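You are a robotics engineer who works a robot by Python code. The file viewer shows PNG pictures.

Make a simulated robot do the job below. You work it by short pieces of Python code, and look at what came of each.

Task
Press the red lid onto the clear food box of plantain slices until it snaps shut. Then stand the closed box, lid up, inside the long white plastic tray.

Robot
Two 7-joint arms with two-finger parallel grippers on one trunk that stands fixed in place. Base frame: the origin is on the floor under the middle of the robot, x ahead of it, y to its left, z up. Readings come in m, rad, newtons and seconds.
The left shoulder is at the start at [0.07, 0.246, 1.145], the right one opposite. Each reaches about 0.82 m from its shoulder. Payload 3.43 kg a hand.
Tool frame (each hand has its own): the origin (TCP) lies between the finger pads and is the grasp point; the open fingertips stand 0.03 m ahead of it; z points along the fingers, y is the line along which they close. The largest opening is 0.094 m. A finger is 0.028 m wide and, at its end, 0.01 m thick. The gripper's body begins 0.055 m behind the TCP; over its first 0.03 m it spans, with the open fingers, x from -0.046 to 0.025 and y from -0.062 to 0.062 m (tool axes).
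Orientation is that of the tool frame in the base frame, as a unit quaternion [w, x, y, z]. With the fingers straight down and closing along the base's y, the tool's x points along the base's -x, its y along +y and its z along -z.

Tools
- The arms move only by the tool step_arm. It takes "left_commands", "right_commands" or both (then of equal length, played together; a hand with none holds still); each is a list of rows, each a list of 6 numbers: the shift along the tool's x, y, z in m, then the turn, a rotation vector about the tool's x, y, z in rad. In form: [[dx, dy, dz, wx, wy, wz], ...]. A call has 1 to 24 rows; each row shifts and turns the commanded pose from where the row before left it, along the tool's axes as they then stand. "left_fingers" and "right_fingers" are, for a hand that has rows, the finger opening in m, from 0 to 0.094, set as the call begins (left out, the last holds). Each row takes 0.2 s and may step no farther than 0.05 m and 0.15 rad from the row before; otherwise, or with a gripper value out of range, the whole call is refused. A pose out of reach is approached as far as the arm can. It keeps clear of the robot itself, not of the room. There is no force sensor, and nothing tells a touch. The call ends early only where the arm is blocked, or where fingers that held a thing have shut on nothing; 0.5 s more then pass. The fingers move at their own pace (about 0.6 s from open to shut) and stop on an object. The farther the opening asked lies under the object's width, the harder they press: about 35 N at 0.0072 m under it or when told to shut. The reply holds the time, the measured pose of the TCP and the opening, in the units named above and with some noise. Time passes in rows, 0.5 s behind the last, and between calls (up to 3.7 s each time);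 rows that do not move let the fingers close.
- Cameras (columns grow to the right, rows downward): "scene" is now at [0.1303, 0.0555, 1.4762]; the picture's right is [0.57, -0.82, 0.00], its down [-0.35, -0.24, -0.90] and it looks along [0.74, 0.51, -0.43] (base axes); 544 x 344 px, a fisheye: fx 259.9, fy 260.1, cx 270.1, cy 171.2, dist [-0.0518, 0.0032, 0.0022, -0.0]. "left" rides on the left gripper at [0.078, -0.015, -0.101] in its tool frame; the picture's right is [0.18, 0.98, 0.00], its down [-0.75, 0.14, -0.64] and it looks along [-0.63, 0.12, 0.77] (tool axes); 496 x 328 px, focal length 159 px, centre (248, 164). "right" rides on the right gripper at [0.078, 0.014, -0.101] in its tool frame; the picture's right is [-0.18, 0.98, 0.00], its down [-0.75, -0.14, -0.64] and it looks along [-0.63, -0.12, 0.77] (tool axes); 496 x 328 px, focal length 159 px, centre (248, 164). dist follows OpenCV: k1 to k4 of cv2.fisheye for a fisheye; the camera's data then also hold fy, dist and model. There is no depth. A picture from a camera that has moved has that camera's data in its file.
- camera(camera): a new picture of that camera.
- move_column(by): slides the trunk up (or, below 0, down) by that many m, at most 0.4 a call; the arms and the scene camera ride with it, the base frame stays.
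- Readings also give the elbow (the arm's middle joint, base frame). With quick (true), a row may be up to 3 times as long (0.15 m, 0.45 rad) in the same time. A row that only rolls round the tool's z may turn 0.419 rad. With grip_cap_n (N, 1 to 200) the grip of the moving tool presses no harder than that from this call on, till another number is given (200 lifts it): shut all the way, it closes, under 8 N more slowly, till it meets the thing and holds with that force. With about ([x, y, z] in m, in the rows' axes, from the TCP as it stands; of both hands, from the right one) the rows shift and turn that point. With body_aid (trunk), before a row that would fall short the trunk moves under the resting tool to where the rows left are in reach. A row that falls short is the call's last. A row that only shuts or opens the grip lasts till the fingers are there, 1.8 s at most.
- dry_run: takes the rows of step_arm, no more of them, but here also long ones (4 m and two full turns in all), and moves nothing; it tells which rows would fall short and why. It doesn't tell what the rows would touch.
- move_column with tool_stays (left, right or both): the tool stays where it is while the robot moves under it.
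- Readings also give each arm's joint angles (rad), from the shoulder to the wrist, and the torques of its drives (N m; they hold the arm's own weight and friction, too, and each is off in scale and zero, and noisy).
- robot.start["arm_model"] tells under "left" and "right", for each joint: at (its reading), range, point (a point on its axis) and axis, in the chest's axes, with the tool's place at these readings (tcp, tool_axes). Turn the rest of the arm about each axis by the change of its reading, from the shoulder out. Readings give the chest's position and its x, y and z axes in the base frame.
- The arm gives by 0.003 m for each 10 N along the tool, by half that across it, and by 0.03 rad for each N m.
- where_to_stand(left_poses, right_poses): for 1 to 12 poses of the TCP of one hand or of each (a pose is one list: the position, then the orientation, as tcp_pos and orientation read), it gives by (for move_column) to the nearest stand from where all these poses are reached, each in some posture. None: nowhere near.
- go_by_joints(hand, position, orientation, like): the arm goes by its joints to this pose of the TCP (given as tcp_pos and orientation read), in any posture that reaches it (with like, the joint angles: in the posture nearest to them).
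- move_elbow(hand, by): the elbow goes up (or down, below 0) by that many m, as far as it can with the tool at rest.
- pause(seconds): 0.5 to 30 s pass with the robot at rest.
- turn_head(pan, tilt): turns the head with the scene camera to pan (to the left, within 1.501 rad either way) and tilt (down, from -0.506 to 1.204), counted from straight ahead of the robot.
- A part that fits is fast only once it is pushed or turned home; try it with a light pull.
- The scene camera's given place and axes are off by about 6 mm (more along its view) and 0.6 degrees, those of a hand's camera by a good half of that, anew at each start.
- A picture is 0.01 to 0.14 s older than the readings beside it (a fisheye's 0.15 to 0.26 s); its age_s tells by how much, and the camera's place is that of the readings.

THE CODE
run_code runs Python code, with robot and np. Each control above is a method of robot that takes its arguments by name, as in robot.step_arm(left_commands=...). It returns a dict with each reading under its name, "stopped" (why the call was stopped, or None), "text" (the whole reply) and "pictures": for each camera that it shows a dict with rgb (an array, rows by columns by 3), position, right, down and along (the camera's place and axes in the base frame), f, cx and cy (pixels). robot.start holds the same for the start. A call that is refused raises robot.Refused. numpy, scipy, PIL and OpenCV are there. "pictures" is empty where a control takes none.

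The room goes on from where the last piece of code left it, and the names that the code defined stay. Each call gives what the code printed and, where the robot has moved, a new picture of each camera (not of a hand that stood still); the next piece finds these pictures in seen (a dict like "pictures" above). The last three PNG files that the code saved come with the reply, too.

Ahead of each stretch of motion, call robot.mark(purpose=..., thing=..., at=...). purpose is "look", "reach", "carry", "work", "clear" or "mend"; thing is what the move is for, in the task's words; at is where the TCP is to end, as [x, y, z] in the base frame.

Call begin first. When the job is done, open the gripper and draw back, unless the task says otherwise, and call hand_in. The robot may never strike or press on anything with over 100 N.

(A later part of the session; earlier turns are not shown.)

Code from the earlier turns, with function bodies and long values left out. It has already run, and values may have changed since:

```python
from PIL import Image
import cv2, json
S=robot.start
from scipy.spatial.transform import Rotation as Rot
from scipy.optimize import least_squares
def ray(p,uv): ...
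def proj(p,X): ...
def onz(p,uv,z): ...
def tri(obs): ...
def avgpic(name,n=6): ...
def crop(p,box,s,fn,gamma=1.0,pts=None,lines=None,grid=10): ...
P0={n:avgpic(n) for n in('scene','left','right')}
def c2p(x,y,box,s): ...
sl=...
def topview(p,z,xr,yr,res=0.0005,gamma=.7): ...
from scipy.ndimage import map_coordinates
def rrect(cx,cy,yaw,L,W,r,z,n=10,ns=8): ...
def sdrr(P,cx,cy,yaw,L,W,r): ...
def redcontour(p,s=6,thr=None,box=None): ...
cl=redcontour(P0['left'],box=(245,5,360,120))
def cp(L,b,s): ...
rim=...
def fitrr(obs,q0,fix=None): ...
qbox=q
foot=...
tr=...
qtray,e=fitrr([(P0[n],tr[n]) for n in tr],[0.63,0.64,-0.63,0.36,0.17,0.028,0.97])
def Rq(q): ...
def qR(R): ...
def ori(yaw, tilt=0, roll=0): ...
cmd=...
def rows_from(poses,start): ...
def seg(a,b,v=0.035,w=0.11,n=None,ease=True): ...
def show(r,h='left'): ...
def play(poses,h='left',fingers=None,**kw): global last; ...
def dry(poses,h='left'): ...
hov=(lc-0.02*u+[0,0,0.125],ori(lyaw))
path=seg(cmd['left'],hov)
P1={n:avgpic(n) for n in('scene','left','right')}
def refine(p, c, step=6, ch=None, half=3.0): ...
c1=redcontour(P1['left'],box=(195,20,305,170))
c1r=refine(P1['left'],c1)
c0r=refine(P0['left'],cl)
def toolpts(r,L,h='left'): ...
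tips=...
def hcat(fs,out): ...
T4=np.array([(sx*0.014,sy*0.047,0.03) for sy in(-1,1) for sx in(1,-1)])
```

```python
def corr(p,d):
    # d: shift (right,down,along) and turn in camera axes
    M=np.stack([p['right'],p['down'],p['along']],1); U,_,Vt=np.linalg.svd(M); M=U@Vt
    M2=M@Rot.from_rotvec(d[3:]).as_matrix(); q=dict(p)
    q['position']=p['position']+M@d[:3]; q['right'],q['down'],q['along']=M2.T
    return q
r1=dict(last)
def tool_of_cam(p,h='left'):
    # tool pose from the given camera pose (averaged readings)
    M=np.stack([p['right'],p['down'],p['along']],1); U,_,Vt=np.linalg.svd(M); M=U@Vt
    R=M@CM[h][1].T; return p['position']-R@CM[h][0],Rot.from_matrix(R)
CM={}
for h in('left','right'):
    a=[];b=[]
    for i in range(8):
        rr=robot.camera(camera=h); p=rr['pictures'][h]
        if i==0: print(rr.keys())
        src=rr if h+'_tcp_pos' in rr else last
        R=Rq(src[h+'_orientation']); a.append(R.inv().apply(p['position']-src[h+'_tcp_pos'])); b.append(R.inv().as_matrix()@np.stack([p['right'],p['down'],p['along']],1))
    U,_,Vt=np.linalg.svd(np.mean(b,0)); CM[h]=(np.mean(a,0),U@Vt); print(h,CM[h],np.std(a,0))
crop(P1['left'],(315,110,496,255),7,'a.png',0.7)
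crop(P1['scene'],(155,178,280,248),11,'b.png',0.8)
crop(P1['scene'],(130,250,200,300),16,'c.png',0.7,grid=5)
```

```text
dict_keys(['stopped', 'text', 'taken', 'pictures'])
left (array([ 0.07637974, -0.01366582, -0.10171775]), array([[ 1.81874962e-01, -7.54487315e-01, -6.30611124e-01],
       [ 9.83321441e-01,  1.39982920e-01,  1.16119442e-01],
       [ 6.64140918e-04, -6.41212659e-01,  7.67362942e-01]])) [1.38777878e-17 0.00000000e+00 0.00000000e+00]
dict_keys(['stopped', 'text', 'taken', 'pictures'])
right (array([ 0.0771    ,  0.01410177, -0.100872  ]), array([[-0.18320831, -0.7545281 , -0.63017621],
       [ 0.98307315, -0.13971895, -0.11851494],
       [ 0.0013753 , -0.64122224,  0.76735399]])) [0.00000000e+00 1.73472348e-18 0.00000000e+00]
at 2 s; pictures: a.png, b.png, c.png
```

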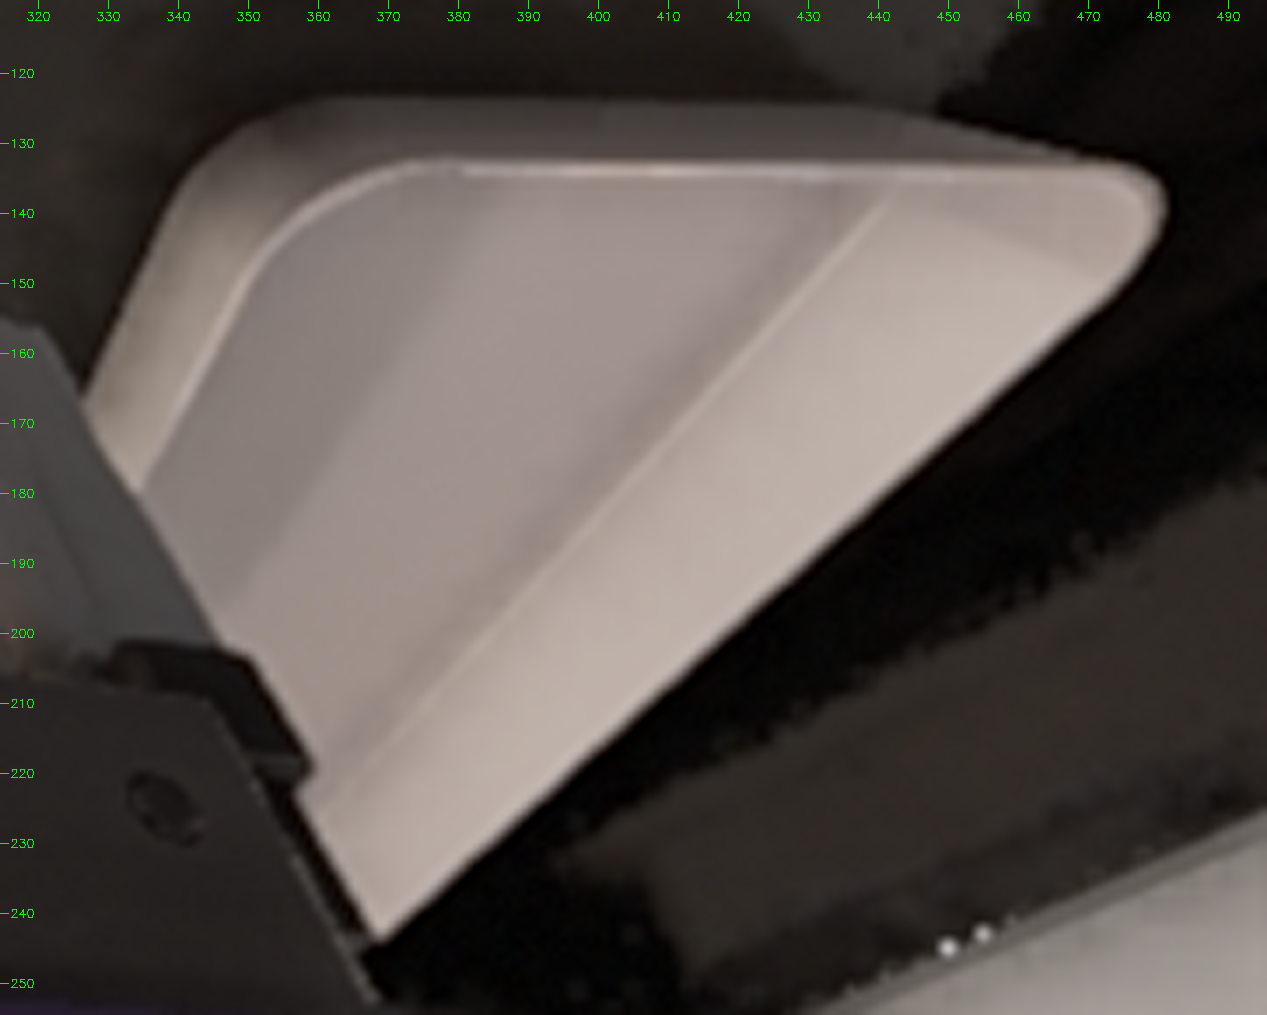

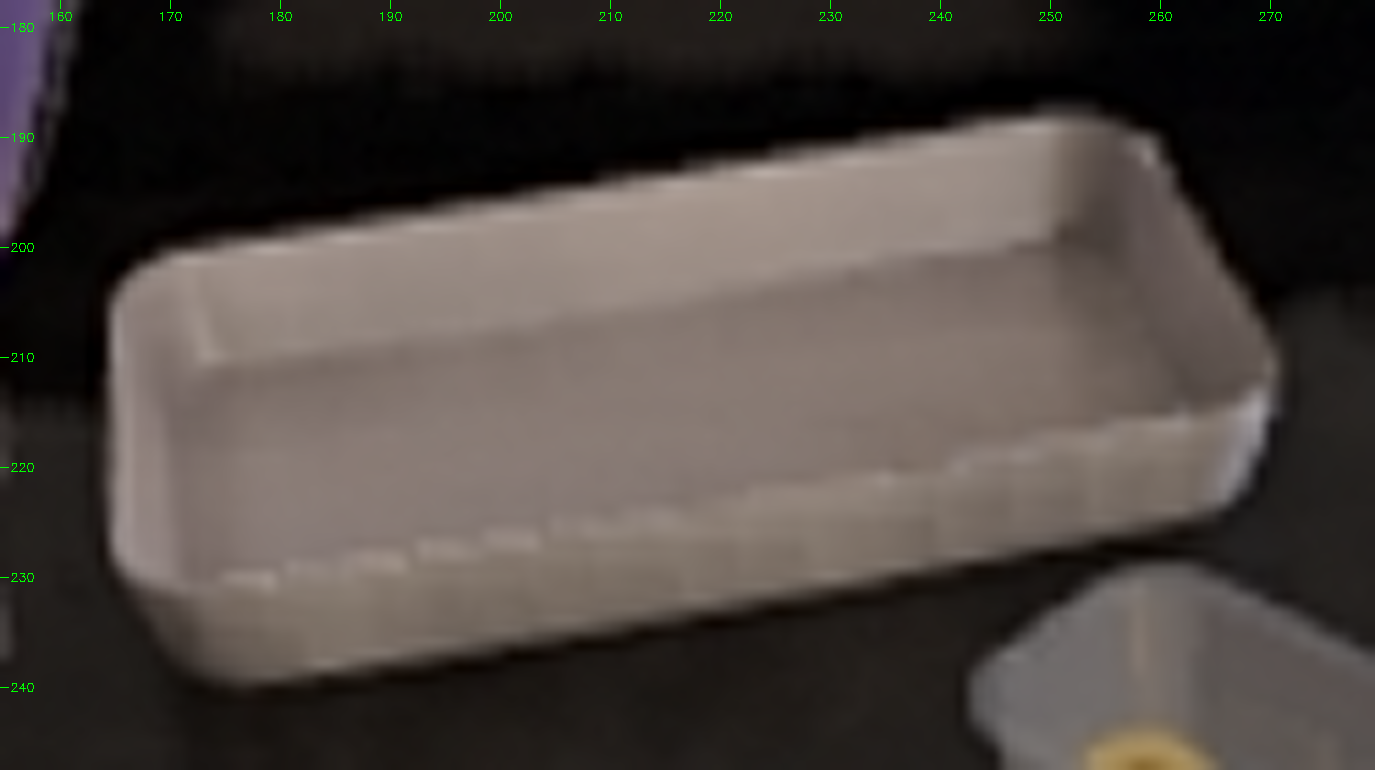

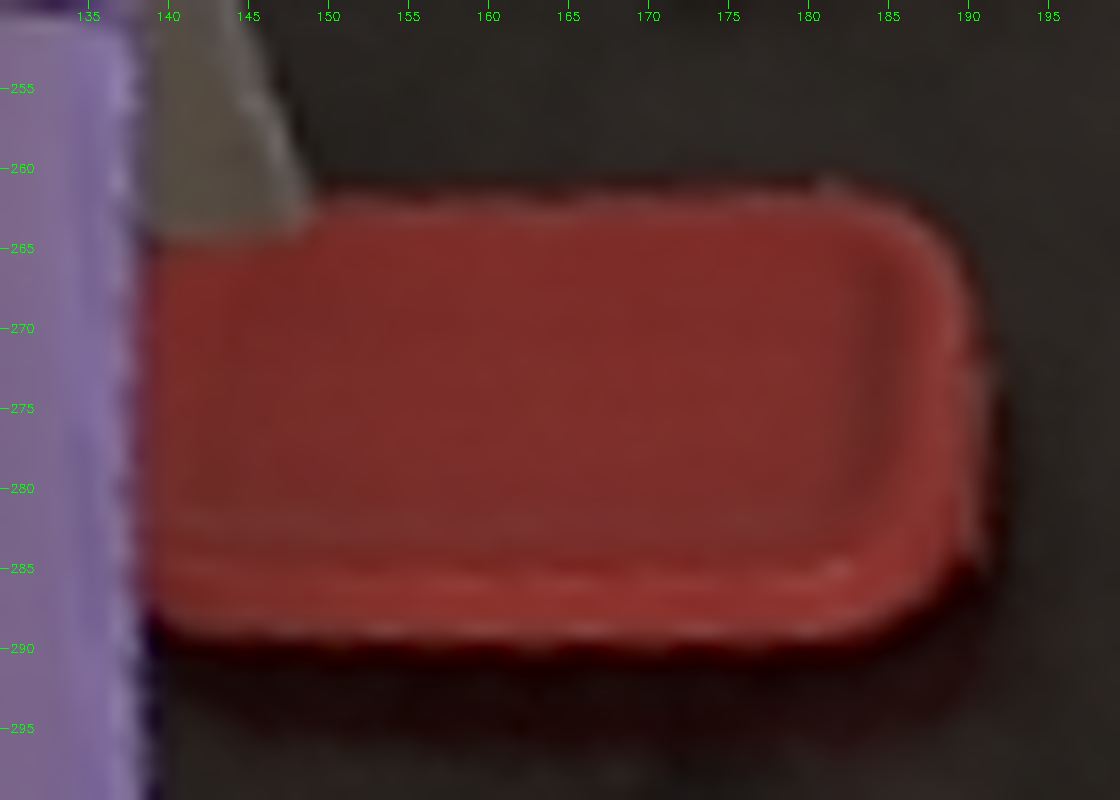

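```python
def mkCM(s):
    a=-s*0.184; t=np.arctan2(0.6413,0.7673)
    Rz=Rot.from_euler('z',a).as_matrix()
    return np.array([0.0773,-s*0.0143,-0.101]),Rz@np.array([[0,1,0],[-np.cos(t),0,-np.sin(t)],[-np.sin(t),0,np.cos(t)]]).T
CM={'left':mkCM(1),'right':mkCM(-1)}; print(CM['left'][1])
def pxdist(p,uv,q,zs):
    # signed distance of image points from a rounded-rectangle prism's outline, in px
    def sd(uv): return np.min([sdrr(onz(p,uv,z),*q[:6]) for z in zs],0)
    d=sd(uv); g=np.hypot(sd(uv+[.2,0])-d,sd(uv+[0,.2])-d)/.2
    return d/g
tr1L=cp([(142,480),(190,385),(245,280),(290,222),(350,180),(430,160),(600,162),(850,164),(1090,164),(1145,174),(1167,208),(1150,255),(1110,298),(950,440),(750,618),(550,796),(400,932)],(315,110),7)
tr1S=cp([(108,330),(108,450),(110,550),(130,580),(180,592),(380,565),(650,524),(880,483),(1140,430),(1240,408),(1278,360),(1245,290),(1190,195),(1155,138),(1100,115),(1040,112),(900,133),(700,165),(500,198),(300,230),(180,248),(125,278)],(155,178),11)
lidS=cp([(360,190),(500,195),(700,190),(820,186),(900,203),(950,250),(975,320),(920,598),(850,632),(780,641),(600,643),(400,641),(240,636),(180,620)],(130,250),16)
lidR=cp([(790,10),(690,100),(560,205),(470,305),(415,410),(392,500),(680,808),(780,795),(880,735),(980,662)],(425,0),14)
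tipL=np.array([(188.5,116.8),(189.7,144.6),(295.0,135.3),(284.2,159.6)]); tipR=np.array([(194.2,134.8),(204.6,158.5),(299.9,115.7),(298.8,143.5)])
tipS_L={1:(149.3,263.2),2:(146.2,238.3),3:(155.6,238.1)}; tipS_R={0:(394.3,316.3),2:(329.3,291.8),3:(338.2,277.8)}
views={'lid':[('left',P0['left'],c0r[::8]),('left',P1['left'],c1r[::8]),('scene',P1['scene'],lidS),('right',P0['right'],lidR)],
 'rim':[(n,P0[n],rim[n]) for n in rim],
 'foot':[(n,P0[n],foot[n]) for n in rim],
 'tray':[('left',P0['left'],tr['left']),('right',P0['right'],tr['right']),('left',P1['left'],tr1L),('scene',P1['scene'],tr1S)]}
slobs=[[(n,p,np.array(uv)) for n,(p,uv) in zip(('scene','left','right'),o)] for o in sl]
X0=dict(left=np.zeros(6),right=np.zeros(6),scene=np.zeros(6),lid=[.324,.558,-.79,.172,.099,.031,.94,.01],rim=list(qbox),foot=[.14,.07,.015,.922],tray=list(qtray),sl=[.589,.411,.586,.367,.583,.324,.946],fin=[.0475,.03,.014],bias=[0,0,0])
def pack(X): return np.concatenate([np.array(X[k],float) for k in X])
def unpack(v,X):
    o={};i=0
    for k in X: n=len(X[k]); o[k]=v[i:i+n]; i+=n
    return o
def resid(v,X0,extra=None,parts=False):
    X=unpack(v,X0); R={}; B=dict(zip(('left','right','scene'),X['bias']))
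    R['prior']=np.r_[X['left']/([.0035]*3+[.006]*3),X['right']/([.0035]*3+[.006]*3),X['scene']/([.005,.005,.008]+[.01]*3),(X['fin']-[.0475,.03,.014])/[.001,.001,.0005],X['bias']/.25,(X['lid'][7]-.01)/.003]
    g,t,w=X['fin']; T=np.array([(sx*w,sy*g,t) for sy in(-1,1) for sx in(1,-1)])
    sc=corr(P1['scene'],X['scene'])
    for h,tp,ts in(('left',tipL,tipS_L),('right',tipR,tipS_R)):
        p0,R0=tool_of_cam(P1[h],h); W=p0+R0.apply(T)
        R['tip'+h]=(proj(corr(P1[h],X[h]),W)-tp).ravel()/.4
        R['tipS'+h]=(proj(sc,W[list(ts)])-np.array(list(ts.values()))).ravel()/.7
    for k in views:
        for i,(n,p,uv) in enumerate(views[k]):
            if k=='lid': q=X[k]; zs=[q[6],q[6]-q[7]]
            elif k=='foot': q=np.r_[X['rim'][:3],X[k]]; zs=[q[6]]
            elif k=='rim': q=X[k]; zs=[q[6],q[6]-.002]
            else: q=X[k]; zs=[q[6]]
            R[k+n+str(i)]=(pxdist(corr(p,X[n]),uv,q,zs)-B[n])/(0.5 if k=='lid' else .6)
    for j,o in enumerate(slobs):
        R['sl%d'%j]=np.concatenate([proj(corr(p,X[n]),[*X['sl'][2*j:2*j+2],X['sl'][6]])[0]-uv for n,p,uv in o])/.3
    if extra: R.update(extra(X))
    return R if parts else np.concatenate(list(R.values()))
def solve(X0,extra=None):
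    r=least_squares(resid,pack(X0),args=(X0,extra),loss='soft_l1',x_scale='jac')
    sd=unpack(np.sqrt(np.diag(np.linalg.pinv(r.jac.T@r.jac))),X0); X=unpack(r.x,X0)
    for k in X: print(k,np.round(X[k],4),'+-',np.round(sd[k],4))
    print({k:round(float(np.sqrt(np.mean(v**2))),2) for k,v in resid(r.x,X0,extra,True).items()})
    return X
np.set_printoptions(suppress=True,linewidth=200)
X=solve(X0)
```

```text
[[ 0.18296351 -0.7543421  -0.63046995]
 [ 0.98311971  0.14038685  0.11733362]
 [ 0.         -0.6412952   0.76729425]]
left [ 0.0052 -0.0007  0.0014  0.0031  0.0073  0.0013] +- [0.0006 0.0007 0.0014 0.0023 0.0031 0.0024]
right [-0.0002 -0.0003  0.0009  0.0002  0.0029  0.0049] +- [0.0005 0.0008 0.0014 0.0029 0.0023 0.0017]
scene [ 0.001  -0.0039 -0.0059 -0.0046 -0.0024 -0.0048] +- [0.002  0.002  0.0018 0.0029 0.003  0.0027]
lid [ 0.3249  0.5657 -0.7874  0.1704  0.0979  0.0309  0.9391  0.016 ] +- [0.0004 0.0005 0.0048 0.0011 0.0009 0.0008 0.0015 0.0014]
rim [0.5939 0.3747 1.5062 0.161  0.0925 0.0258 0.9737] +- [0.002  0.0015 0.0136 0.0027 0.0033 0.0037 0.0022]
foot [0.1477 0.0725 0.0247 0.9162] +- [0.0048 0.0044 0.0048 0.004 ]
tray [ 0.6466  0.6553 -0.629   0.3777  0.1994  0.0312  0.9664] +- [0.0018 0.0015 0.0061 0.002  0.0019 0.002  0.002 ]
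sl [0.5959 0.4184 0.5923 0.3735 0.5905 0.3299 0.936 ] +- [0.0015 0.0013 0.0015 0.0012 0.0016 0.0011 0.0018]
fin [0.0476 0.03   0.0142] +- [0.0004 0.0009 0.0002]
bias [0.2083 0.2416 0.2022] +- [0.2041 0.2007 0.151 ]
{'prior': 0.73, 'tipleft': 0.7, 'tipSleft': 0.98, 'tipright': 0.6, 'tipSright': 0.38, 'lidleft0': 0.33, 'lidleft1': 0.33, 'lidscene2': 0.41, 'lidright3': 0.93, 'rimscene0': 0.27, 'rimleft1': 0.48, 'rimright2': 0.25, 'footscene0': 0.27, 'footleft1': 0.23, 'footright2': 0.19, 'trayleft0': 0.83, 'trayright1': 0.72, 'trayleft2': 0.49, 'trayscene3': 0.56, 'sl0': 0.38, 'sl1': 0.29, 'sl2': 0.34}
at 2 s; pictures: none, as the robot has not moved
```

```python
q=X['lid']; lyaw=q[2]; u=np.array([np.cos(lyaw),np.sin(lyaw),0])
pre=(np.array([q[0],q[1],0.975])-0.097*u,ori(lyaw))
robot.mark(purpose='reach',thing='red lid',at=[float(v) for v in np.array([q[0],q[1],0.952])-0.078*u])
r=play(seg(cmd['left'],pre,n=5))
P2={n:avgpic(n) for n in('scene','left','right')}
pl=corr(P2['left'],X['left'])
crop(P2['left'],(130,90,360,220),6,'a.png',0.7,lines=[proj(pl,rrect(*q[:7])),proj(pl,rrect(*q[:6],q[6]-q[7]))])
crop(P2['left'],(130,90,360,220),6,'b.png',0.6)
```

```text
t 3.8 stopped None pos [0.2554, 0.6391, 0.9746] err mm [-1.1  4.7 -0.4] rot err [-0.0008 -0.0018 -0.0029] w 0.0939
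  q [2.63, 0.365, -1.134, 1.806, 0.693, -0.984, -1.969] tau [10.93, -8.82, -4.14, -3.97, -0.05, 0.11, -0.03] elbow [0.2087, 0.3752, 1.368] chest [0.0011, -0.0008, 1.1452]
at 4 s; pictures: scene, left, a.png, b.png
```

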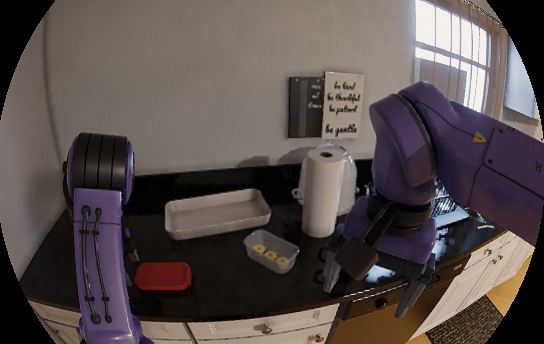

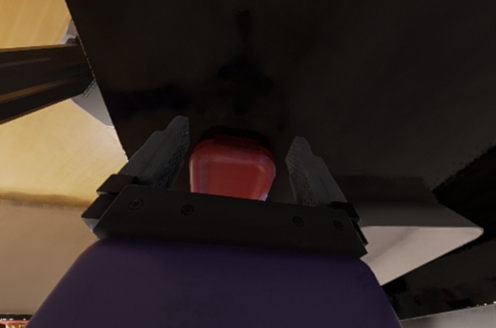

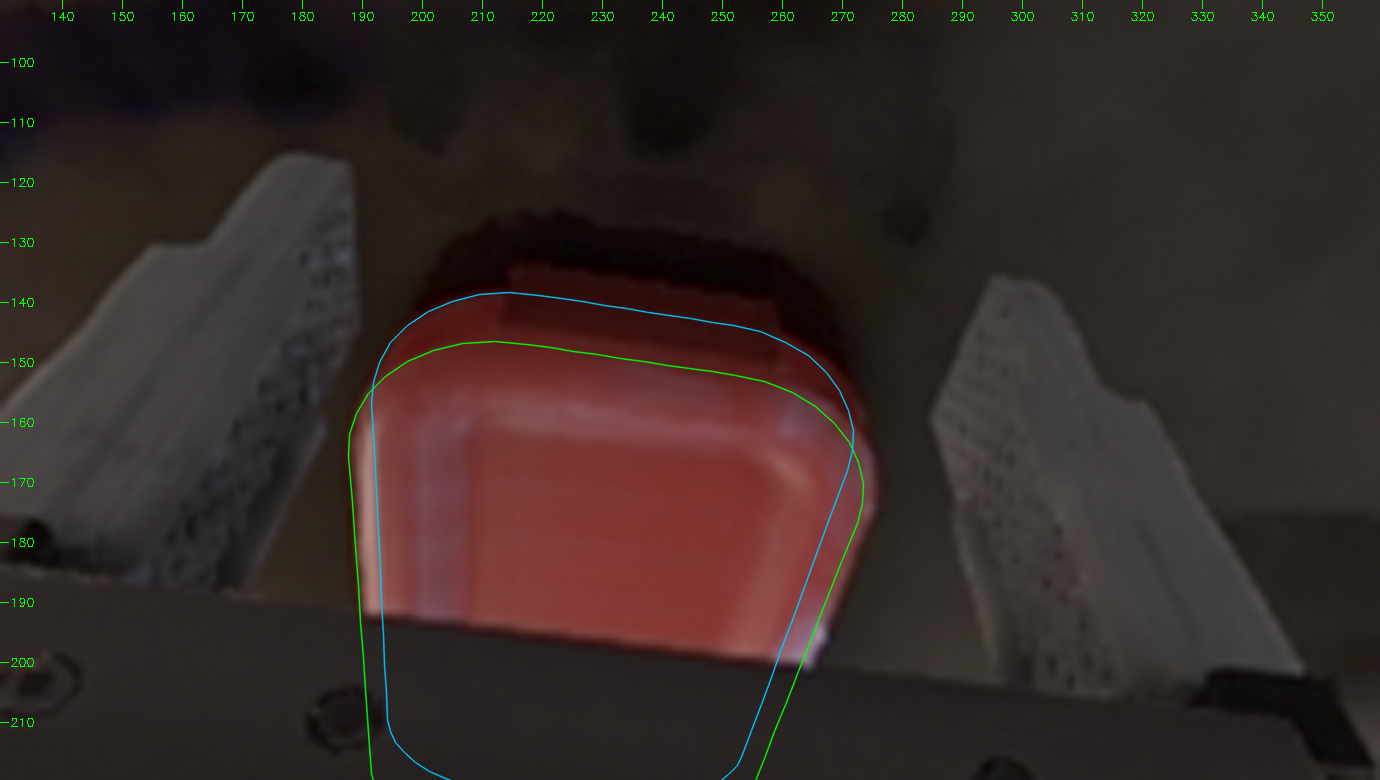

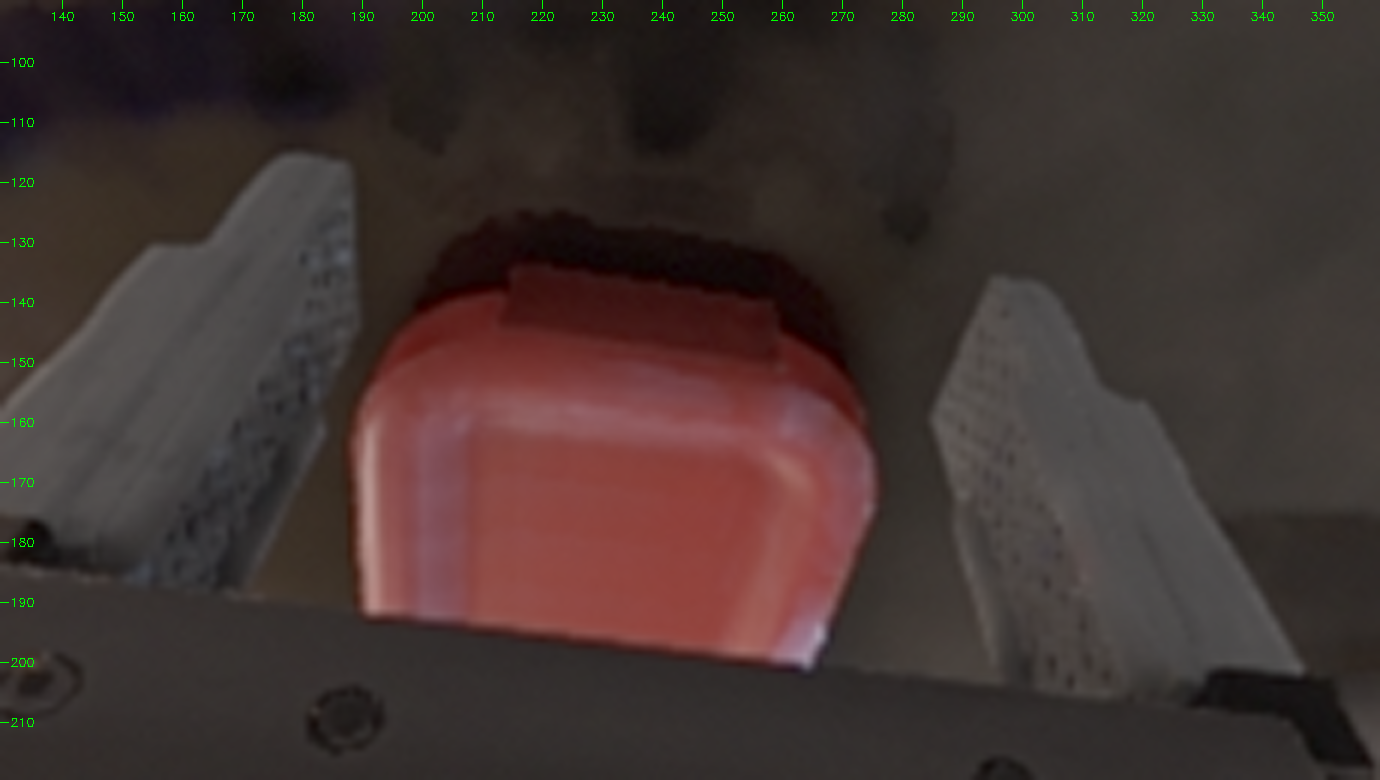

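```python
def tp(p,h='left'):
    a,R=tool_of_cam(p,h); print('tool',np.round(a,4),'err mm',np.round((a-cmd[h][0])*1000,1),'rot',np.round((R*cmd[h][1].inv()).as_rotvec(),4)); return a,R
tp(P2['left']);tp(seen['left'])
rr=robot.camera(camera='left');print(rr['text'],rr['taken'])
P2b={n:avgpic(n) for n in('scene','left','right')}
tp(P2b['left'])
pl=corr(P2b['left'],X['left'])
crop(P2b['left'],(175,120,290,210),12,'a.png',0.5,lines=[proj(pl,rrect(*q[:7])),proj(pl,rrect(*q[:6],q[6]-q[7]))])
ps=corr(P2b['scene'],X['scene'])
crop(P2b['scene'],(115,240,205,305),14,'b.png',0.6,lines=[proj(ps,rrect(*q[:7])),proj(ps,rrect(*q[:6],q[6]-q[7]))])
print(np.abs(P2b['left']['rgb']-P2['left']['rgb']).mean())
```

```text
tool [0.2564 0.6405 0.9754] err mm [-0.1  6.   0.4] rot [-0.0013 -0.0009 -0.0034]
tool [0.2564 0.6405 0.9754] err mm [-0.1  6.   0.4] rot [-0.0013 -0.0009 -0.0034]
taken 
tool [0.2564 0.6405 0.9754] err mm [-0.1  6.   0.4] rot [-0.0013 -0.0009 -0.0034]
1.835968575159542
at 4 s; pictures: a.png, b.png
```

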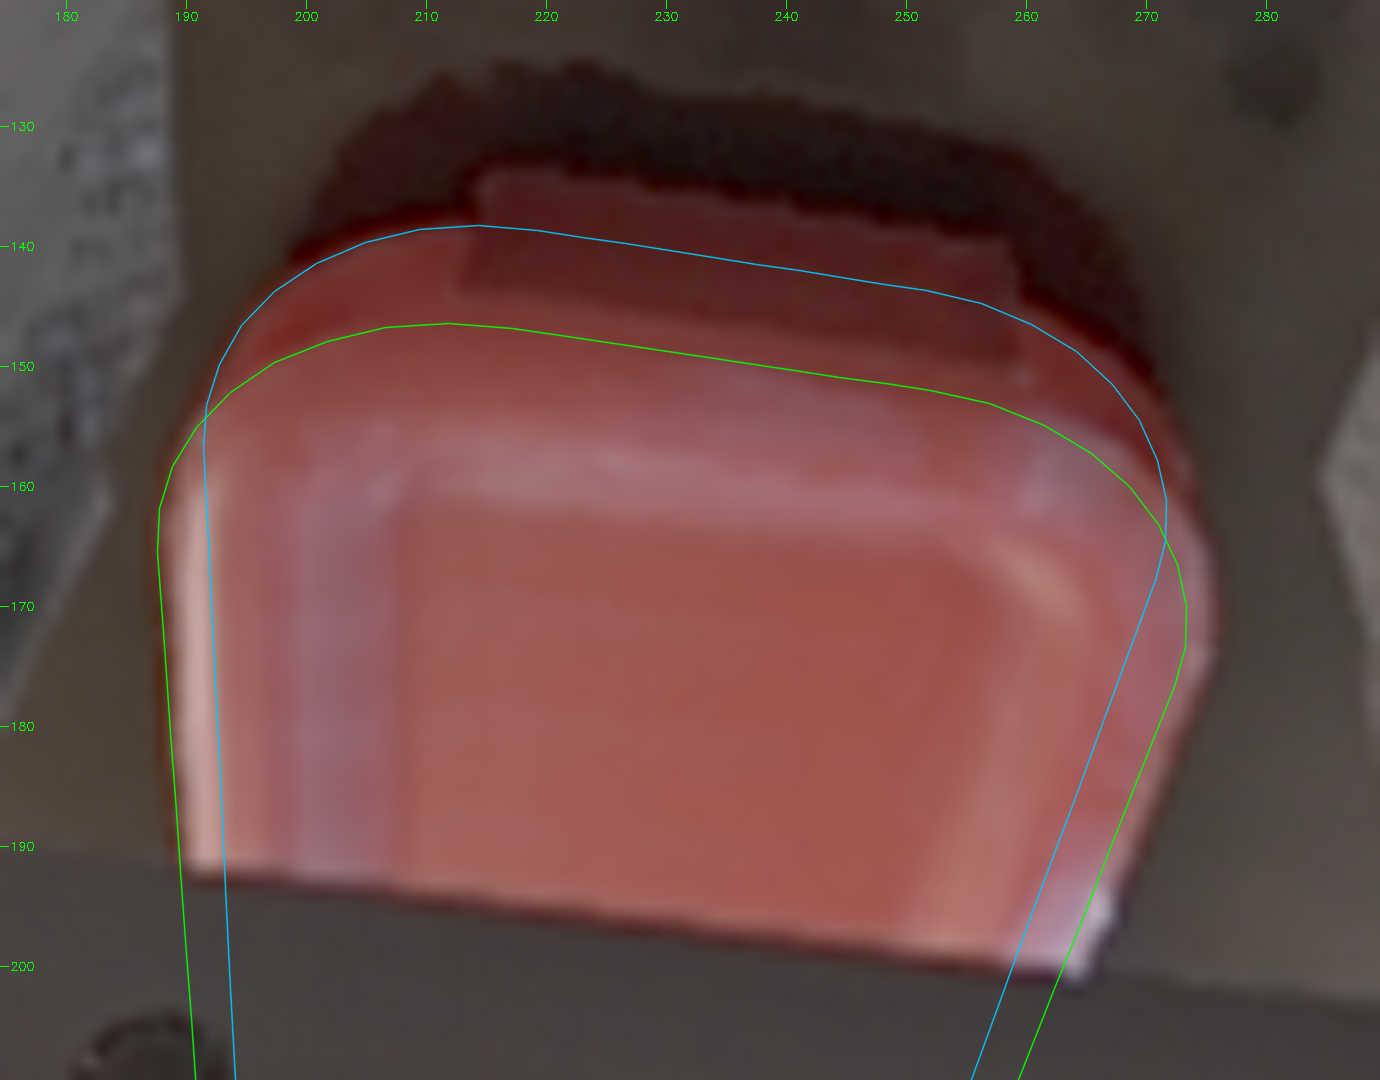

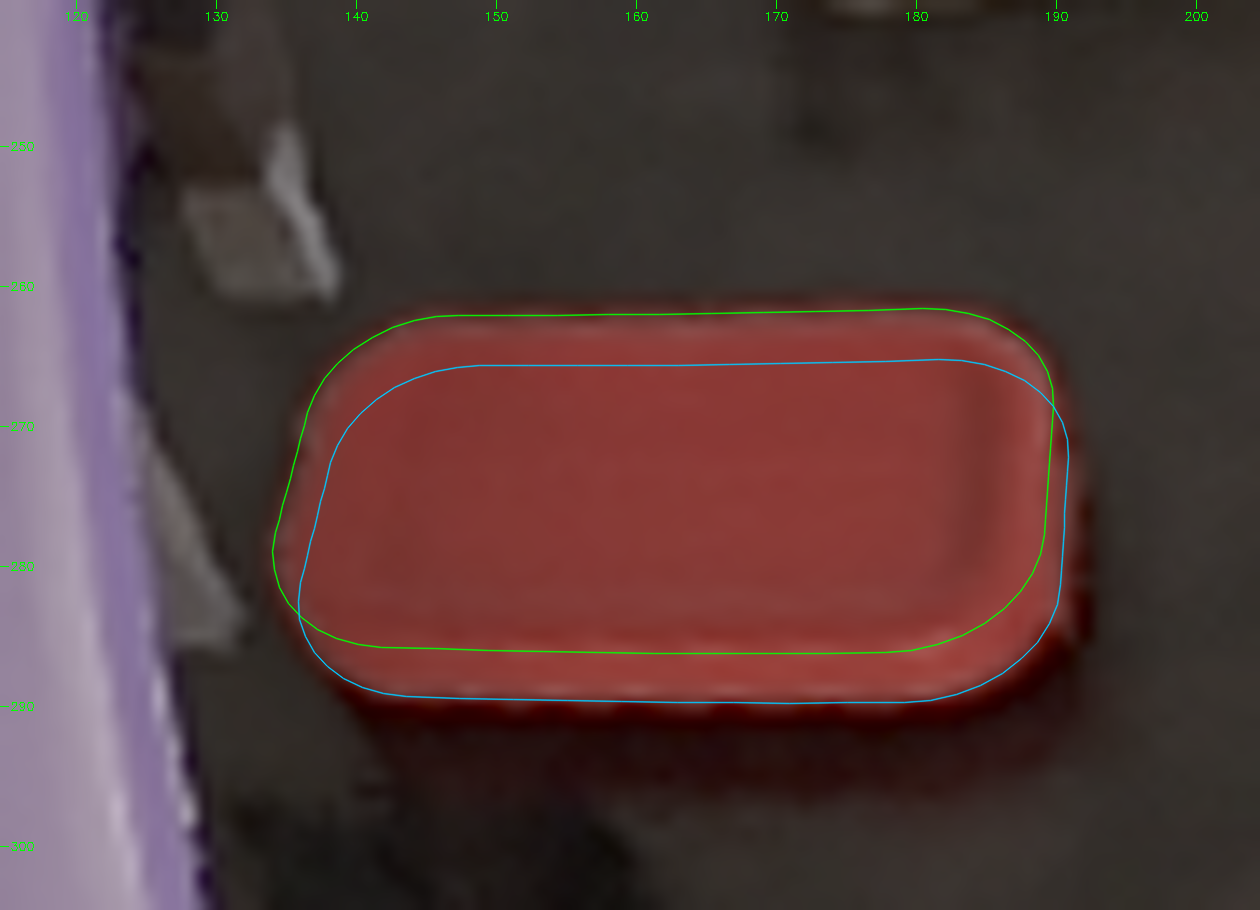

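```python
AM=S['arm_model']
def fk(qj,h='left',chest=None):
    m=AM[h]; R=Rot.identity(); t=np.zeros(3); pts=[];axs=[]
    for a,p,ax,qq in zip(m['at'],m['point'],m['axis'],qj):
        p=np.array(p); ax=np.array(ax)/np.linalg.norm(ax); pts.append(R.apply(p)+t); axs.append(R.apply(ax))
        Ri=Rot.from_rotvec(ax*(qq-a)); t=R.apply(p-Ri.apply(p))+t; R=R*Ri
    c=np.array(chest if chest is not None else S['chest position'])
    return R.apply(m['tcp'])+t+c,R*Rot.from_matrix(np.array(m['tool_axes']).T),np.array(pts)+c,np.array(axs)
for a in (S,r1,last): print(fk(a['left_joint angles'])[0],a['left_tcp_pos'])
r=robot.pause(seconds=0.5); show(r); last=r; print(fk(r['left_joint angles'])[0])
P2={n:avgpic(n) for n in('scene','left','right')}; tp(P2['left'])
pl=corr(P2['left'],X['left'])
crop(P2['left'],(175,120,290,210),12,'a.png',0.5,lines=[proj(pl,rrect(*q[:7])),proj(pl,rrect(*q[:6],q[6]-q[7]))])
```

```text
[0.36400388 0.46033146 1.21393515] [0.3641, 0.4616, 1.2145]
[0.31384842 0.56889831 1.07019196] [0.3129, 0.5698, 1.0697]
[0.25699948 0.63777287 0.974065  ] [0.2554, 0.6391, 0.9746]
t 4.3 stopped None pos [0.2553, 0.6393, 0.9746] err mm [-1.2  4.9 -0.4] rot err [-0.0008 -0.0018 -0.0029] w 0.0939
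  q [2.632, 0.365, -1.134, 1.806, 0.693, -0.984, -1.969] tau [10.45, -9.09, -3.78, -4.06, 0.01, -0.01, 0.03] elbow [0.2087, 0.3752, 1.368] chest [0.001, -0.0005, 1.1452]
[0.25734147 0.63777283 0.97443754]
tool [0.2564 0.6406 0.9754] err mm [-0.1  6.2  0.4] rot [-0.0008 -0.0012 -0.003 ]
at 4 s; pictures: scene, a.png
```

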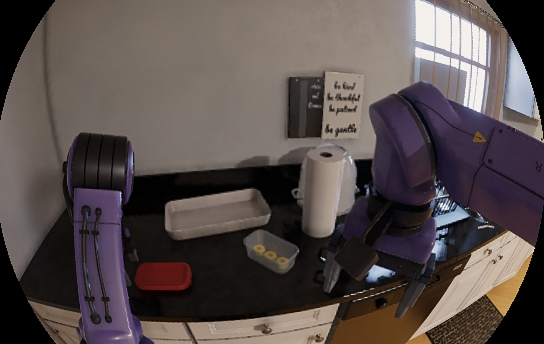

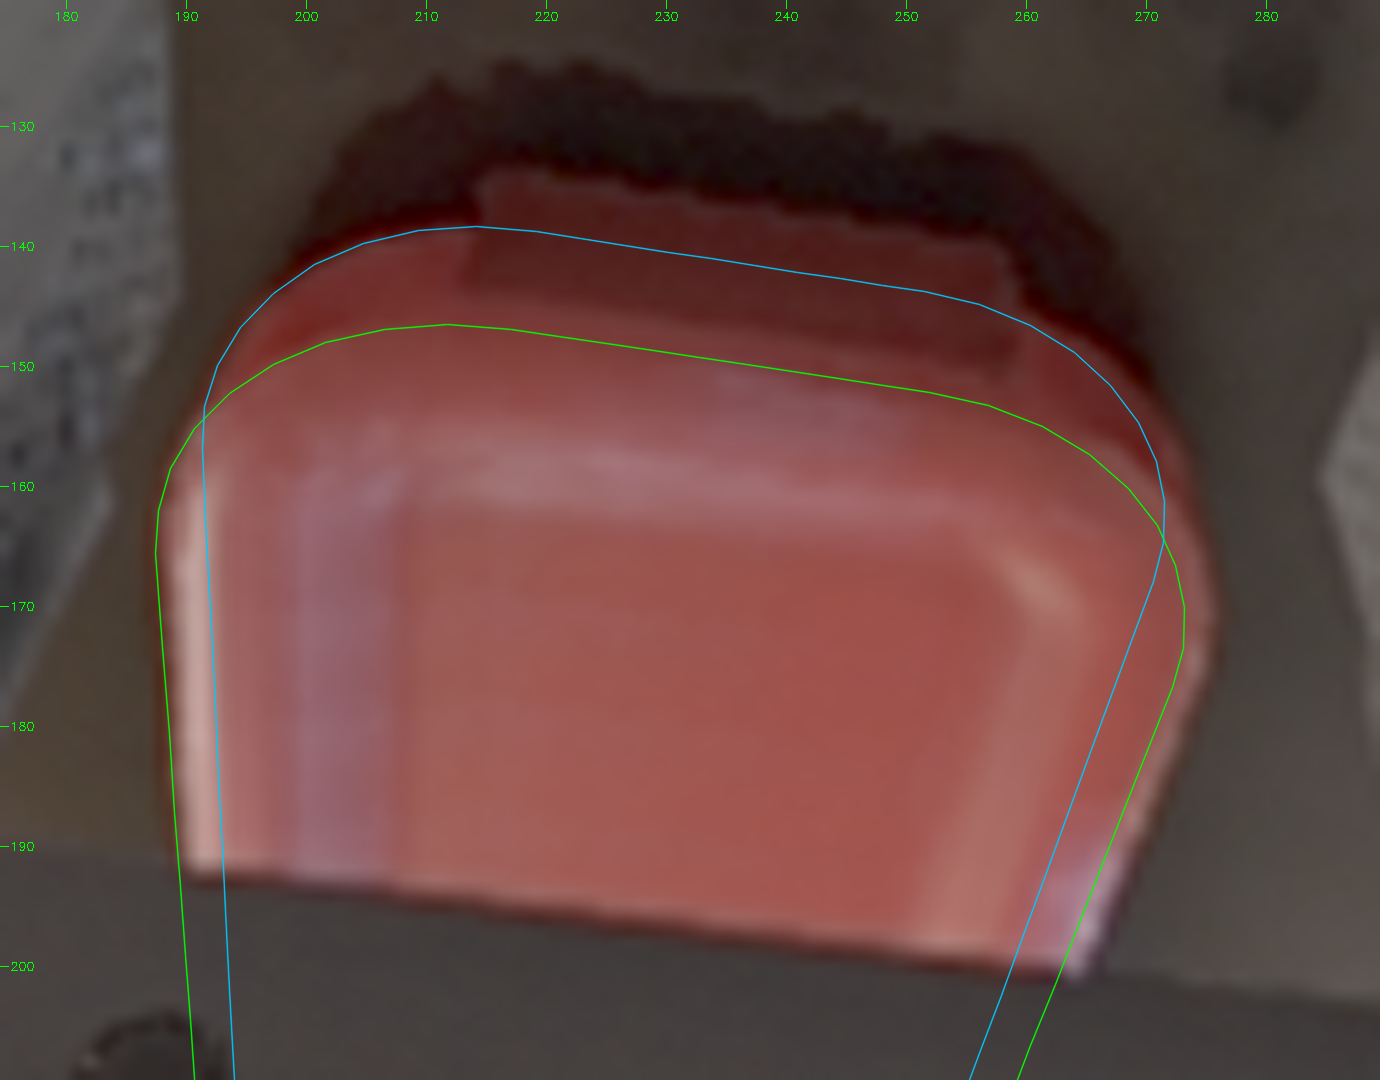

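```python
def edgepts(p,curve,keep=None,half=3.5,ch=None,sign=-1):
    # search along the outward normal of a projected closed curve for the strongest falling edge
    im=p['rgb'].astype(float); g=im[...,0] if ch is None else ch(im)
    c=np.array(curve); t=np.roll(c,-1,0)-np.roll(c,1,0); t/=np.linalg.norm(t,axis=1,keepdims=True); n=np.stack([t[:,1],-t[:,0]],1)
    if np.mean(np.sum(n*(c-c.mean(0)),1))<0: n=-n
    out=[]; ss=np.arange(-half,half+.01,.1)
    for a,b in zip(c,n):
        if keep is not None and not keep(a): continue
        pts=a+ss[:,None]*b; v=map_coordinates(g,[pts[:,1],pts[:,0]],order=3,mode='nearest')
        d=sign*np.gradient(v); w=np.maximum(d-0.6*d.max(),0)
        if w.sum()>0: out.append(a+b*(w@ss/w.sum()))
    return np.array(out)
def hull(p,q,zs,step=3):
    P=np.vstack([proj(p,rrect(*q[:6],z)) for z in zs]).astype(np.float32); H=cv2.convexHull(P)[:,0,:].astype(float); H=np.vstack([H,H[:1]])
    s=np.r_[0,np.cumsum(np.linalg.norm(np.diff(H,axis=0),axis=1))]; t=np.arange(0,s[-1],step)
    return np.stack([np.interp(t,s,H[:,0]),np.interp(t,s,H[:,1])],1)
body=lambda a: a[1]<191+(a[0]-190)*0.115-2.5
e2=edgepts(P2['left'],hull(pl,q,[q[6],q[6]-q[7]])+[1.5,0],keep=lambda a: body(a) and not(211<a[0]<262 and a[1]<150))
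ps=corr(P2['scene'],X['scene'])
e2s=edgepts(P2['scene'],hull(ps,q,[q[6],q[6]-q[7]],5),keep=lambda a: not(a[0]>188 and 270<a[1]<286),half=2)
views['lid']=[('left',P0['left'],c0r[::8]),('left',P1['left'],c1r[::8]),('scene',P2['scene'],e2s),('right',P0['right'],lidR),('left',P2['left'],e2)]
X=solve(X)
q=X['lid']; pl=corr(P2['left'],X['left'])
crop(P2['left'],(175,120,290,210),12,'a.png',0.5,lines=[proj(pl,rrect(*q[:7])),proj(pl,rrect(*q[:6],q[6]-q[7]))],pts=e2)
a,R=tool_of_cam(P2['left'])
print('lid centre in tool',R.inv().apply(np.array([q[0],q[1],q[6]])-a))
tab=np.array([(214.3,132.9),(258.7,139.7),(212.6,143.6),(259.4,150.7)])
for z in(.912,.915,.918,.935,.938): print(z,np.round(R.inv().apply(onz(pl,tab,z)-a),4).tolist())
```

```text
left [0.0059 0.0001 0.0003 0.0067 0.0012 0.0105] +- [0.0006 0.0009 0.0013 0.0023 0.0027 0.0016]
right [0.     0.0005 0.0001 0.0053 0.0013 0.0061] +- [0.0005 0.0008 0.0014 0.0029 0.0022 0.0016]
scene [ 0.0011 -0.006  -0.0055 -0.0091 -0.0007  0.0016] +- [0.002  0.0019 0.0018 0.0027 0.003  0.0023]
lid [ 0.3245  0.5664 -0.8015  0.171   0.0987  0.0308  0.9391  0.015 ] +- [0.0004 0.0004 0.0039 0.0009 0.0007 0.0008 0.0014 0.0009]
rim [0.5906 0.3725 1.5017 0.161  0.0922 0.0259 0.9757] +- [0.0019 0.0014 0.0136 0.0027 0.0032 0.0036 0.0021]
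foot [0.1481 0.0736 0.0255 0.9183] +- [0.0048 0.0044 0.0048 0.004 ]
tray [ 0.6456  0.6525 -0.6444  0.3757  0.1997  0.031   0.9676] +- [0.0018 0.0015 0.0057 0.0019 0.0018 0.002  0.0019]
sl [0.5926 0.4161 0.5888 0.3714 0.5867 0.328  0.9379] +- [0.0015 0.0011 0.0015 0.0011 0.0014 0.001  0.0018]
fin [0.048  0.0302 0.0142] +- [0.0004 0.001  0.0002]
bias [0.1326 0.0881 0.0305] +- [0.1734 0.1601 0.1194]
{'prior': 0.79, 'tipleft': 1.57, 'tipSleft': 0.51, 'tipright': 0.55, 'tipSright': 0.55, 'lidleft0': 0.33, 'lidleft1': 0.54, 'lidscene2': 0.48, 'lidright3': 1.03, 'lidleft4': 0.75, 'rimscene0': 0.28, 'rimleft1': 0.38, 'rimright2': 0.2, 'footscene0': 0.28, 'footleft1': 0.26, 'footright2': 0.17, 'trayleft0': 0.84, 'trayright1': 0.74, 'trayleft2': 0.48, 'trayscene3': 0.67, 'sl0': 0.41, 'sl1': 0.41, 'sl2': 0.23}
lid centre in tool [-0.10063943 -0.00378078  0.03644434]
0.912 [[-0.0159, -0.0297, 0.0634], [-0.016, 0.0226, 0.0634], [-0.0308, -0.0311, 0.0635], [-0.0313, 0.0269, 0.0635]]
0.915 [[-0.0142, -0.0293, 0.0604], [-0.0142, 0.022, 0.0604], [-0.0288, -0.0307, 0.0604], [-0.0293, 0.0263, 0.0605]]
0.918 [[-0.0125, -0.0289, 0.0574], [-0.0125, 0.0214, 0.0574], [-0.0268, -0.0302, 0.0574], [-0.0273, 0.0256, 0.0575]]
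0.935 [[-0.0027, -0.0267, 0.0404], [-0.0028, 0.0182, 0.0404], [-0.0155, -0.0279, 0.0404], [-0.016, 0.022, 0.0404]]
0.938 [[-0.001, -0.0263, 0.0374], [-0.001, 0.0177, 0.0374], [-0.0135, -0.0275, 0.0374], [-0.014, 0.0213, 0.0374]]
at 4 s; pictures: a.png
```

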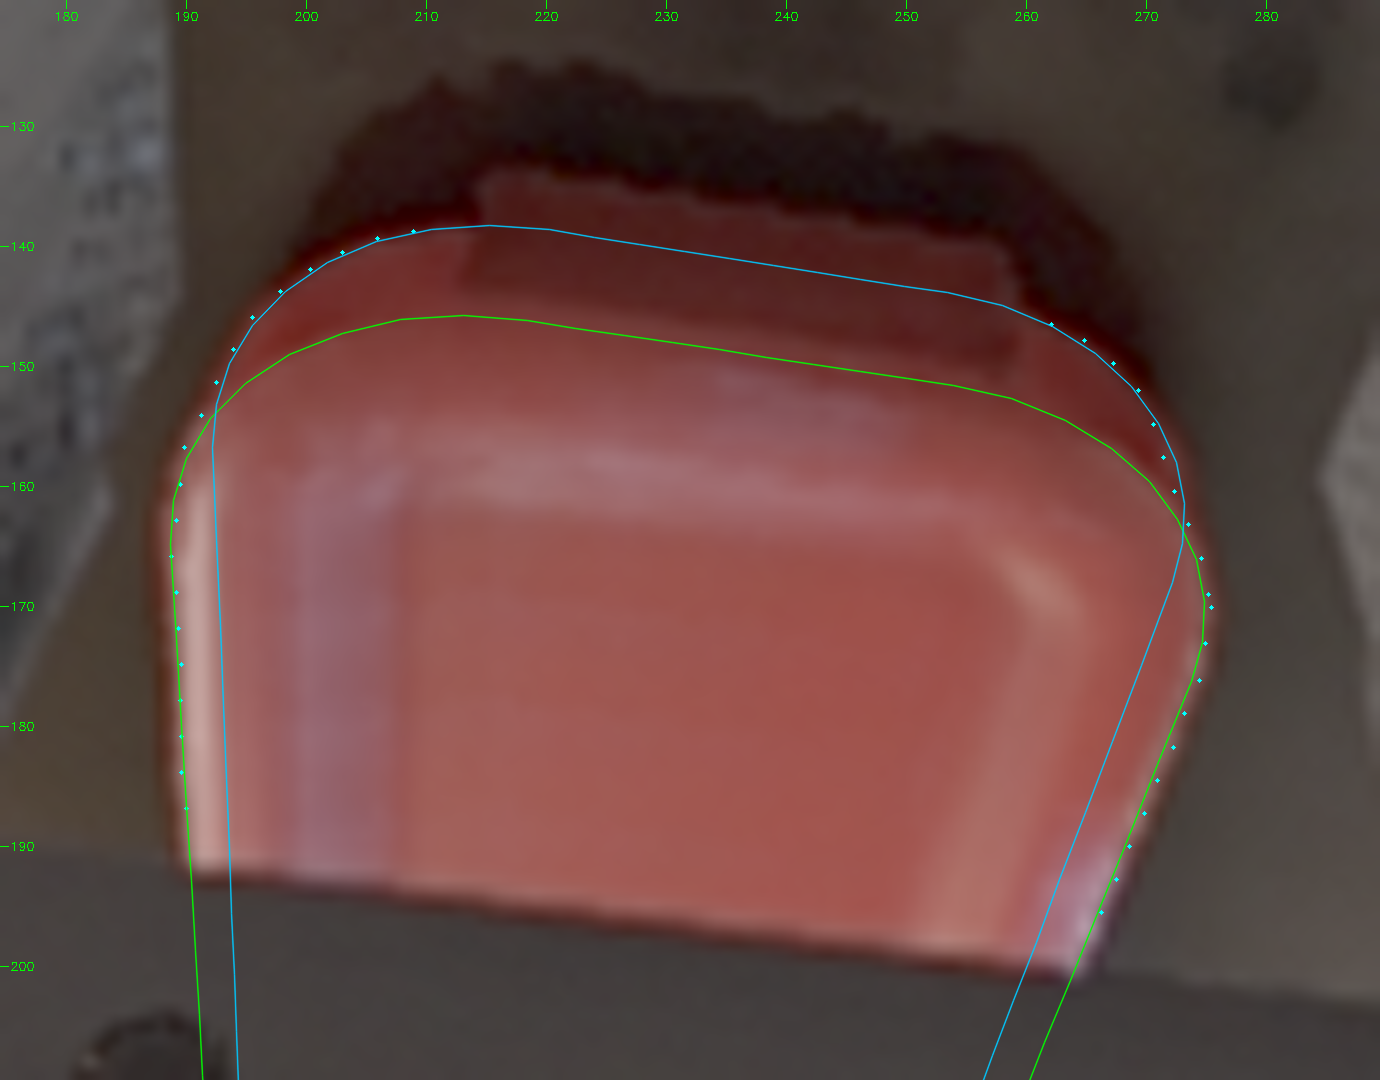

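```python
lyaw=-0.794; u=np.array([np.cos(lyaw),np.sin(lyaw),0]); nn=np.array([-u[1],u[0],0])
t1=(np.array([*pre[0][:2],0.9515])+0.008*u-0.001*nn,ori(lyaw))
r=play(seg(cmd['left'],t1,n=3))
P3={n:avgpic(n) for n in('scene','left')}; a,R=tp(P3['left'])
pl=corr(P3['left'],X['left'])
print('lid centre in tool',R.inv().apply(np.array([q[0],q[1],q[6]])-a))
crop(P3['left'],(165,105,315,210),10,'a.png',0.5,lines=[proj(pl,rrect(*q[:7])),proj(pl,rrect(*q[:6],q[6]-q[7]))])
```

```text
t 5.4 stopped None pos [0.2602, 0.6288, 0.9504] err mm [-1.2  0.8 -1.1] rot err [-0.0008 -0.0018  0.0036] w 0.0939
  q [2.594, 0.38, -1.098, 1.838, 0.712, -0.911, -2.005] tau [10.24, -8.3, -3.56, -3.69, -0.04, 0.08, -0.03] elbow [0.2187, 0.3761, 1.3595] chest [0.0011, -0.0003, 1.1452]
tool [0.2601 0.6289 0.9516] err mm [-1.3  0.9  0.1] rot [-0.0025 -0.0028  0.0043]
lid centre in tool [-0.08971874  0.00178133  0.01281441]
at 5 s; pictures: scene, left, a.png
```

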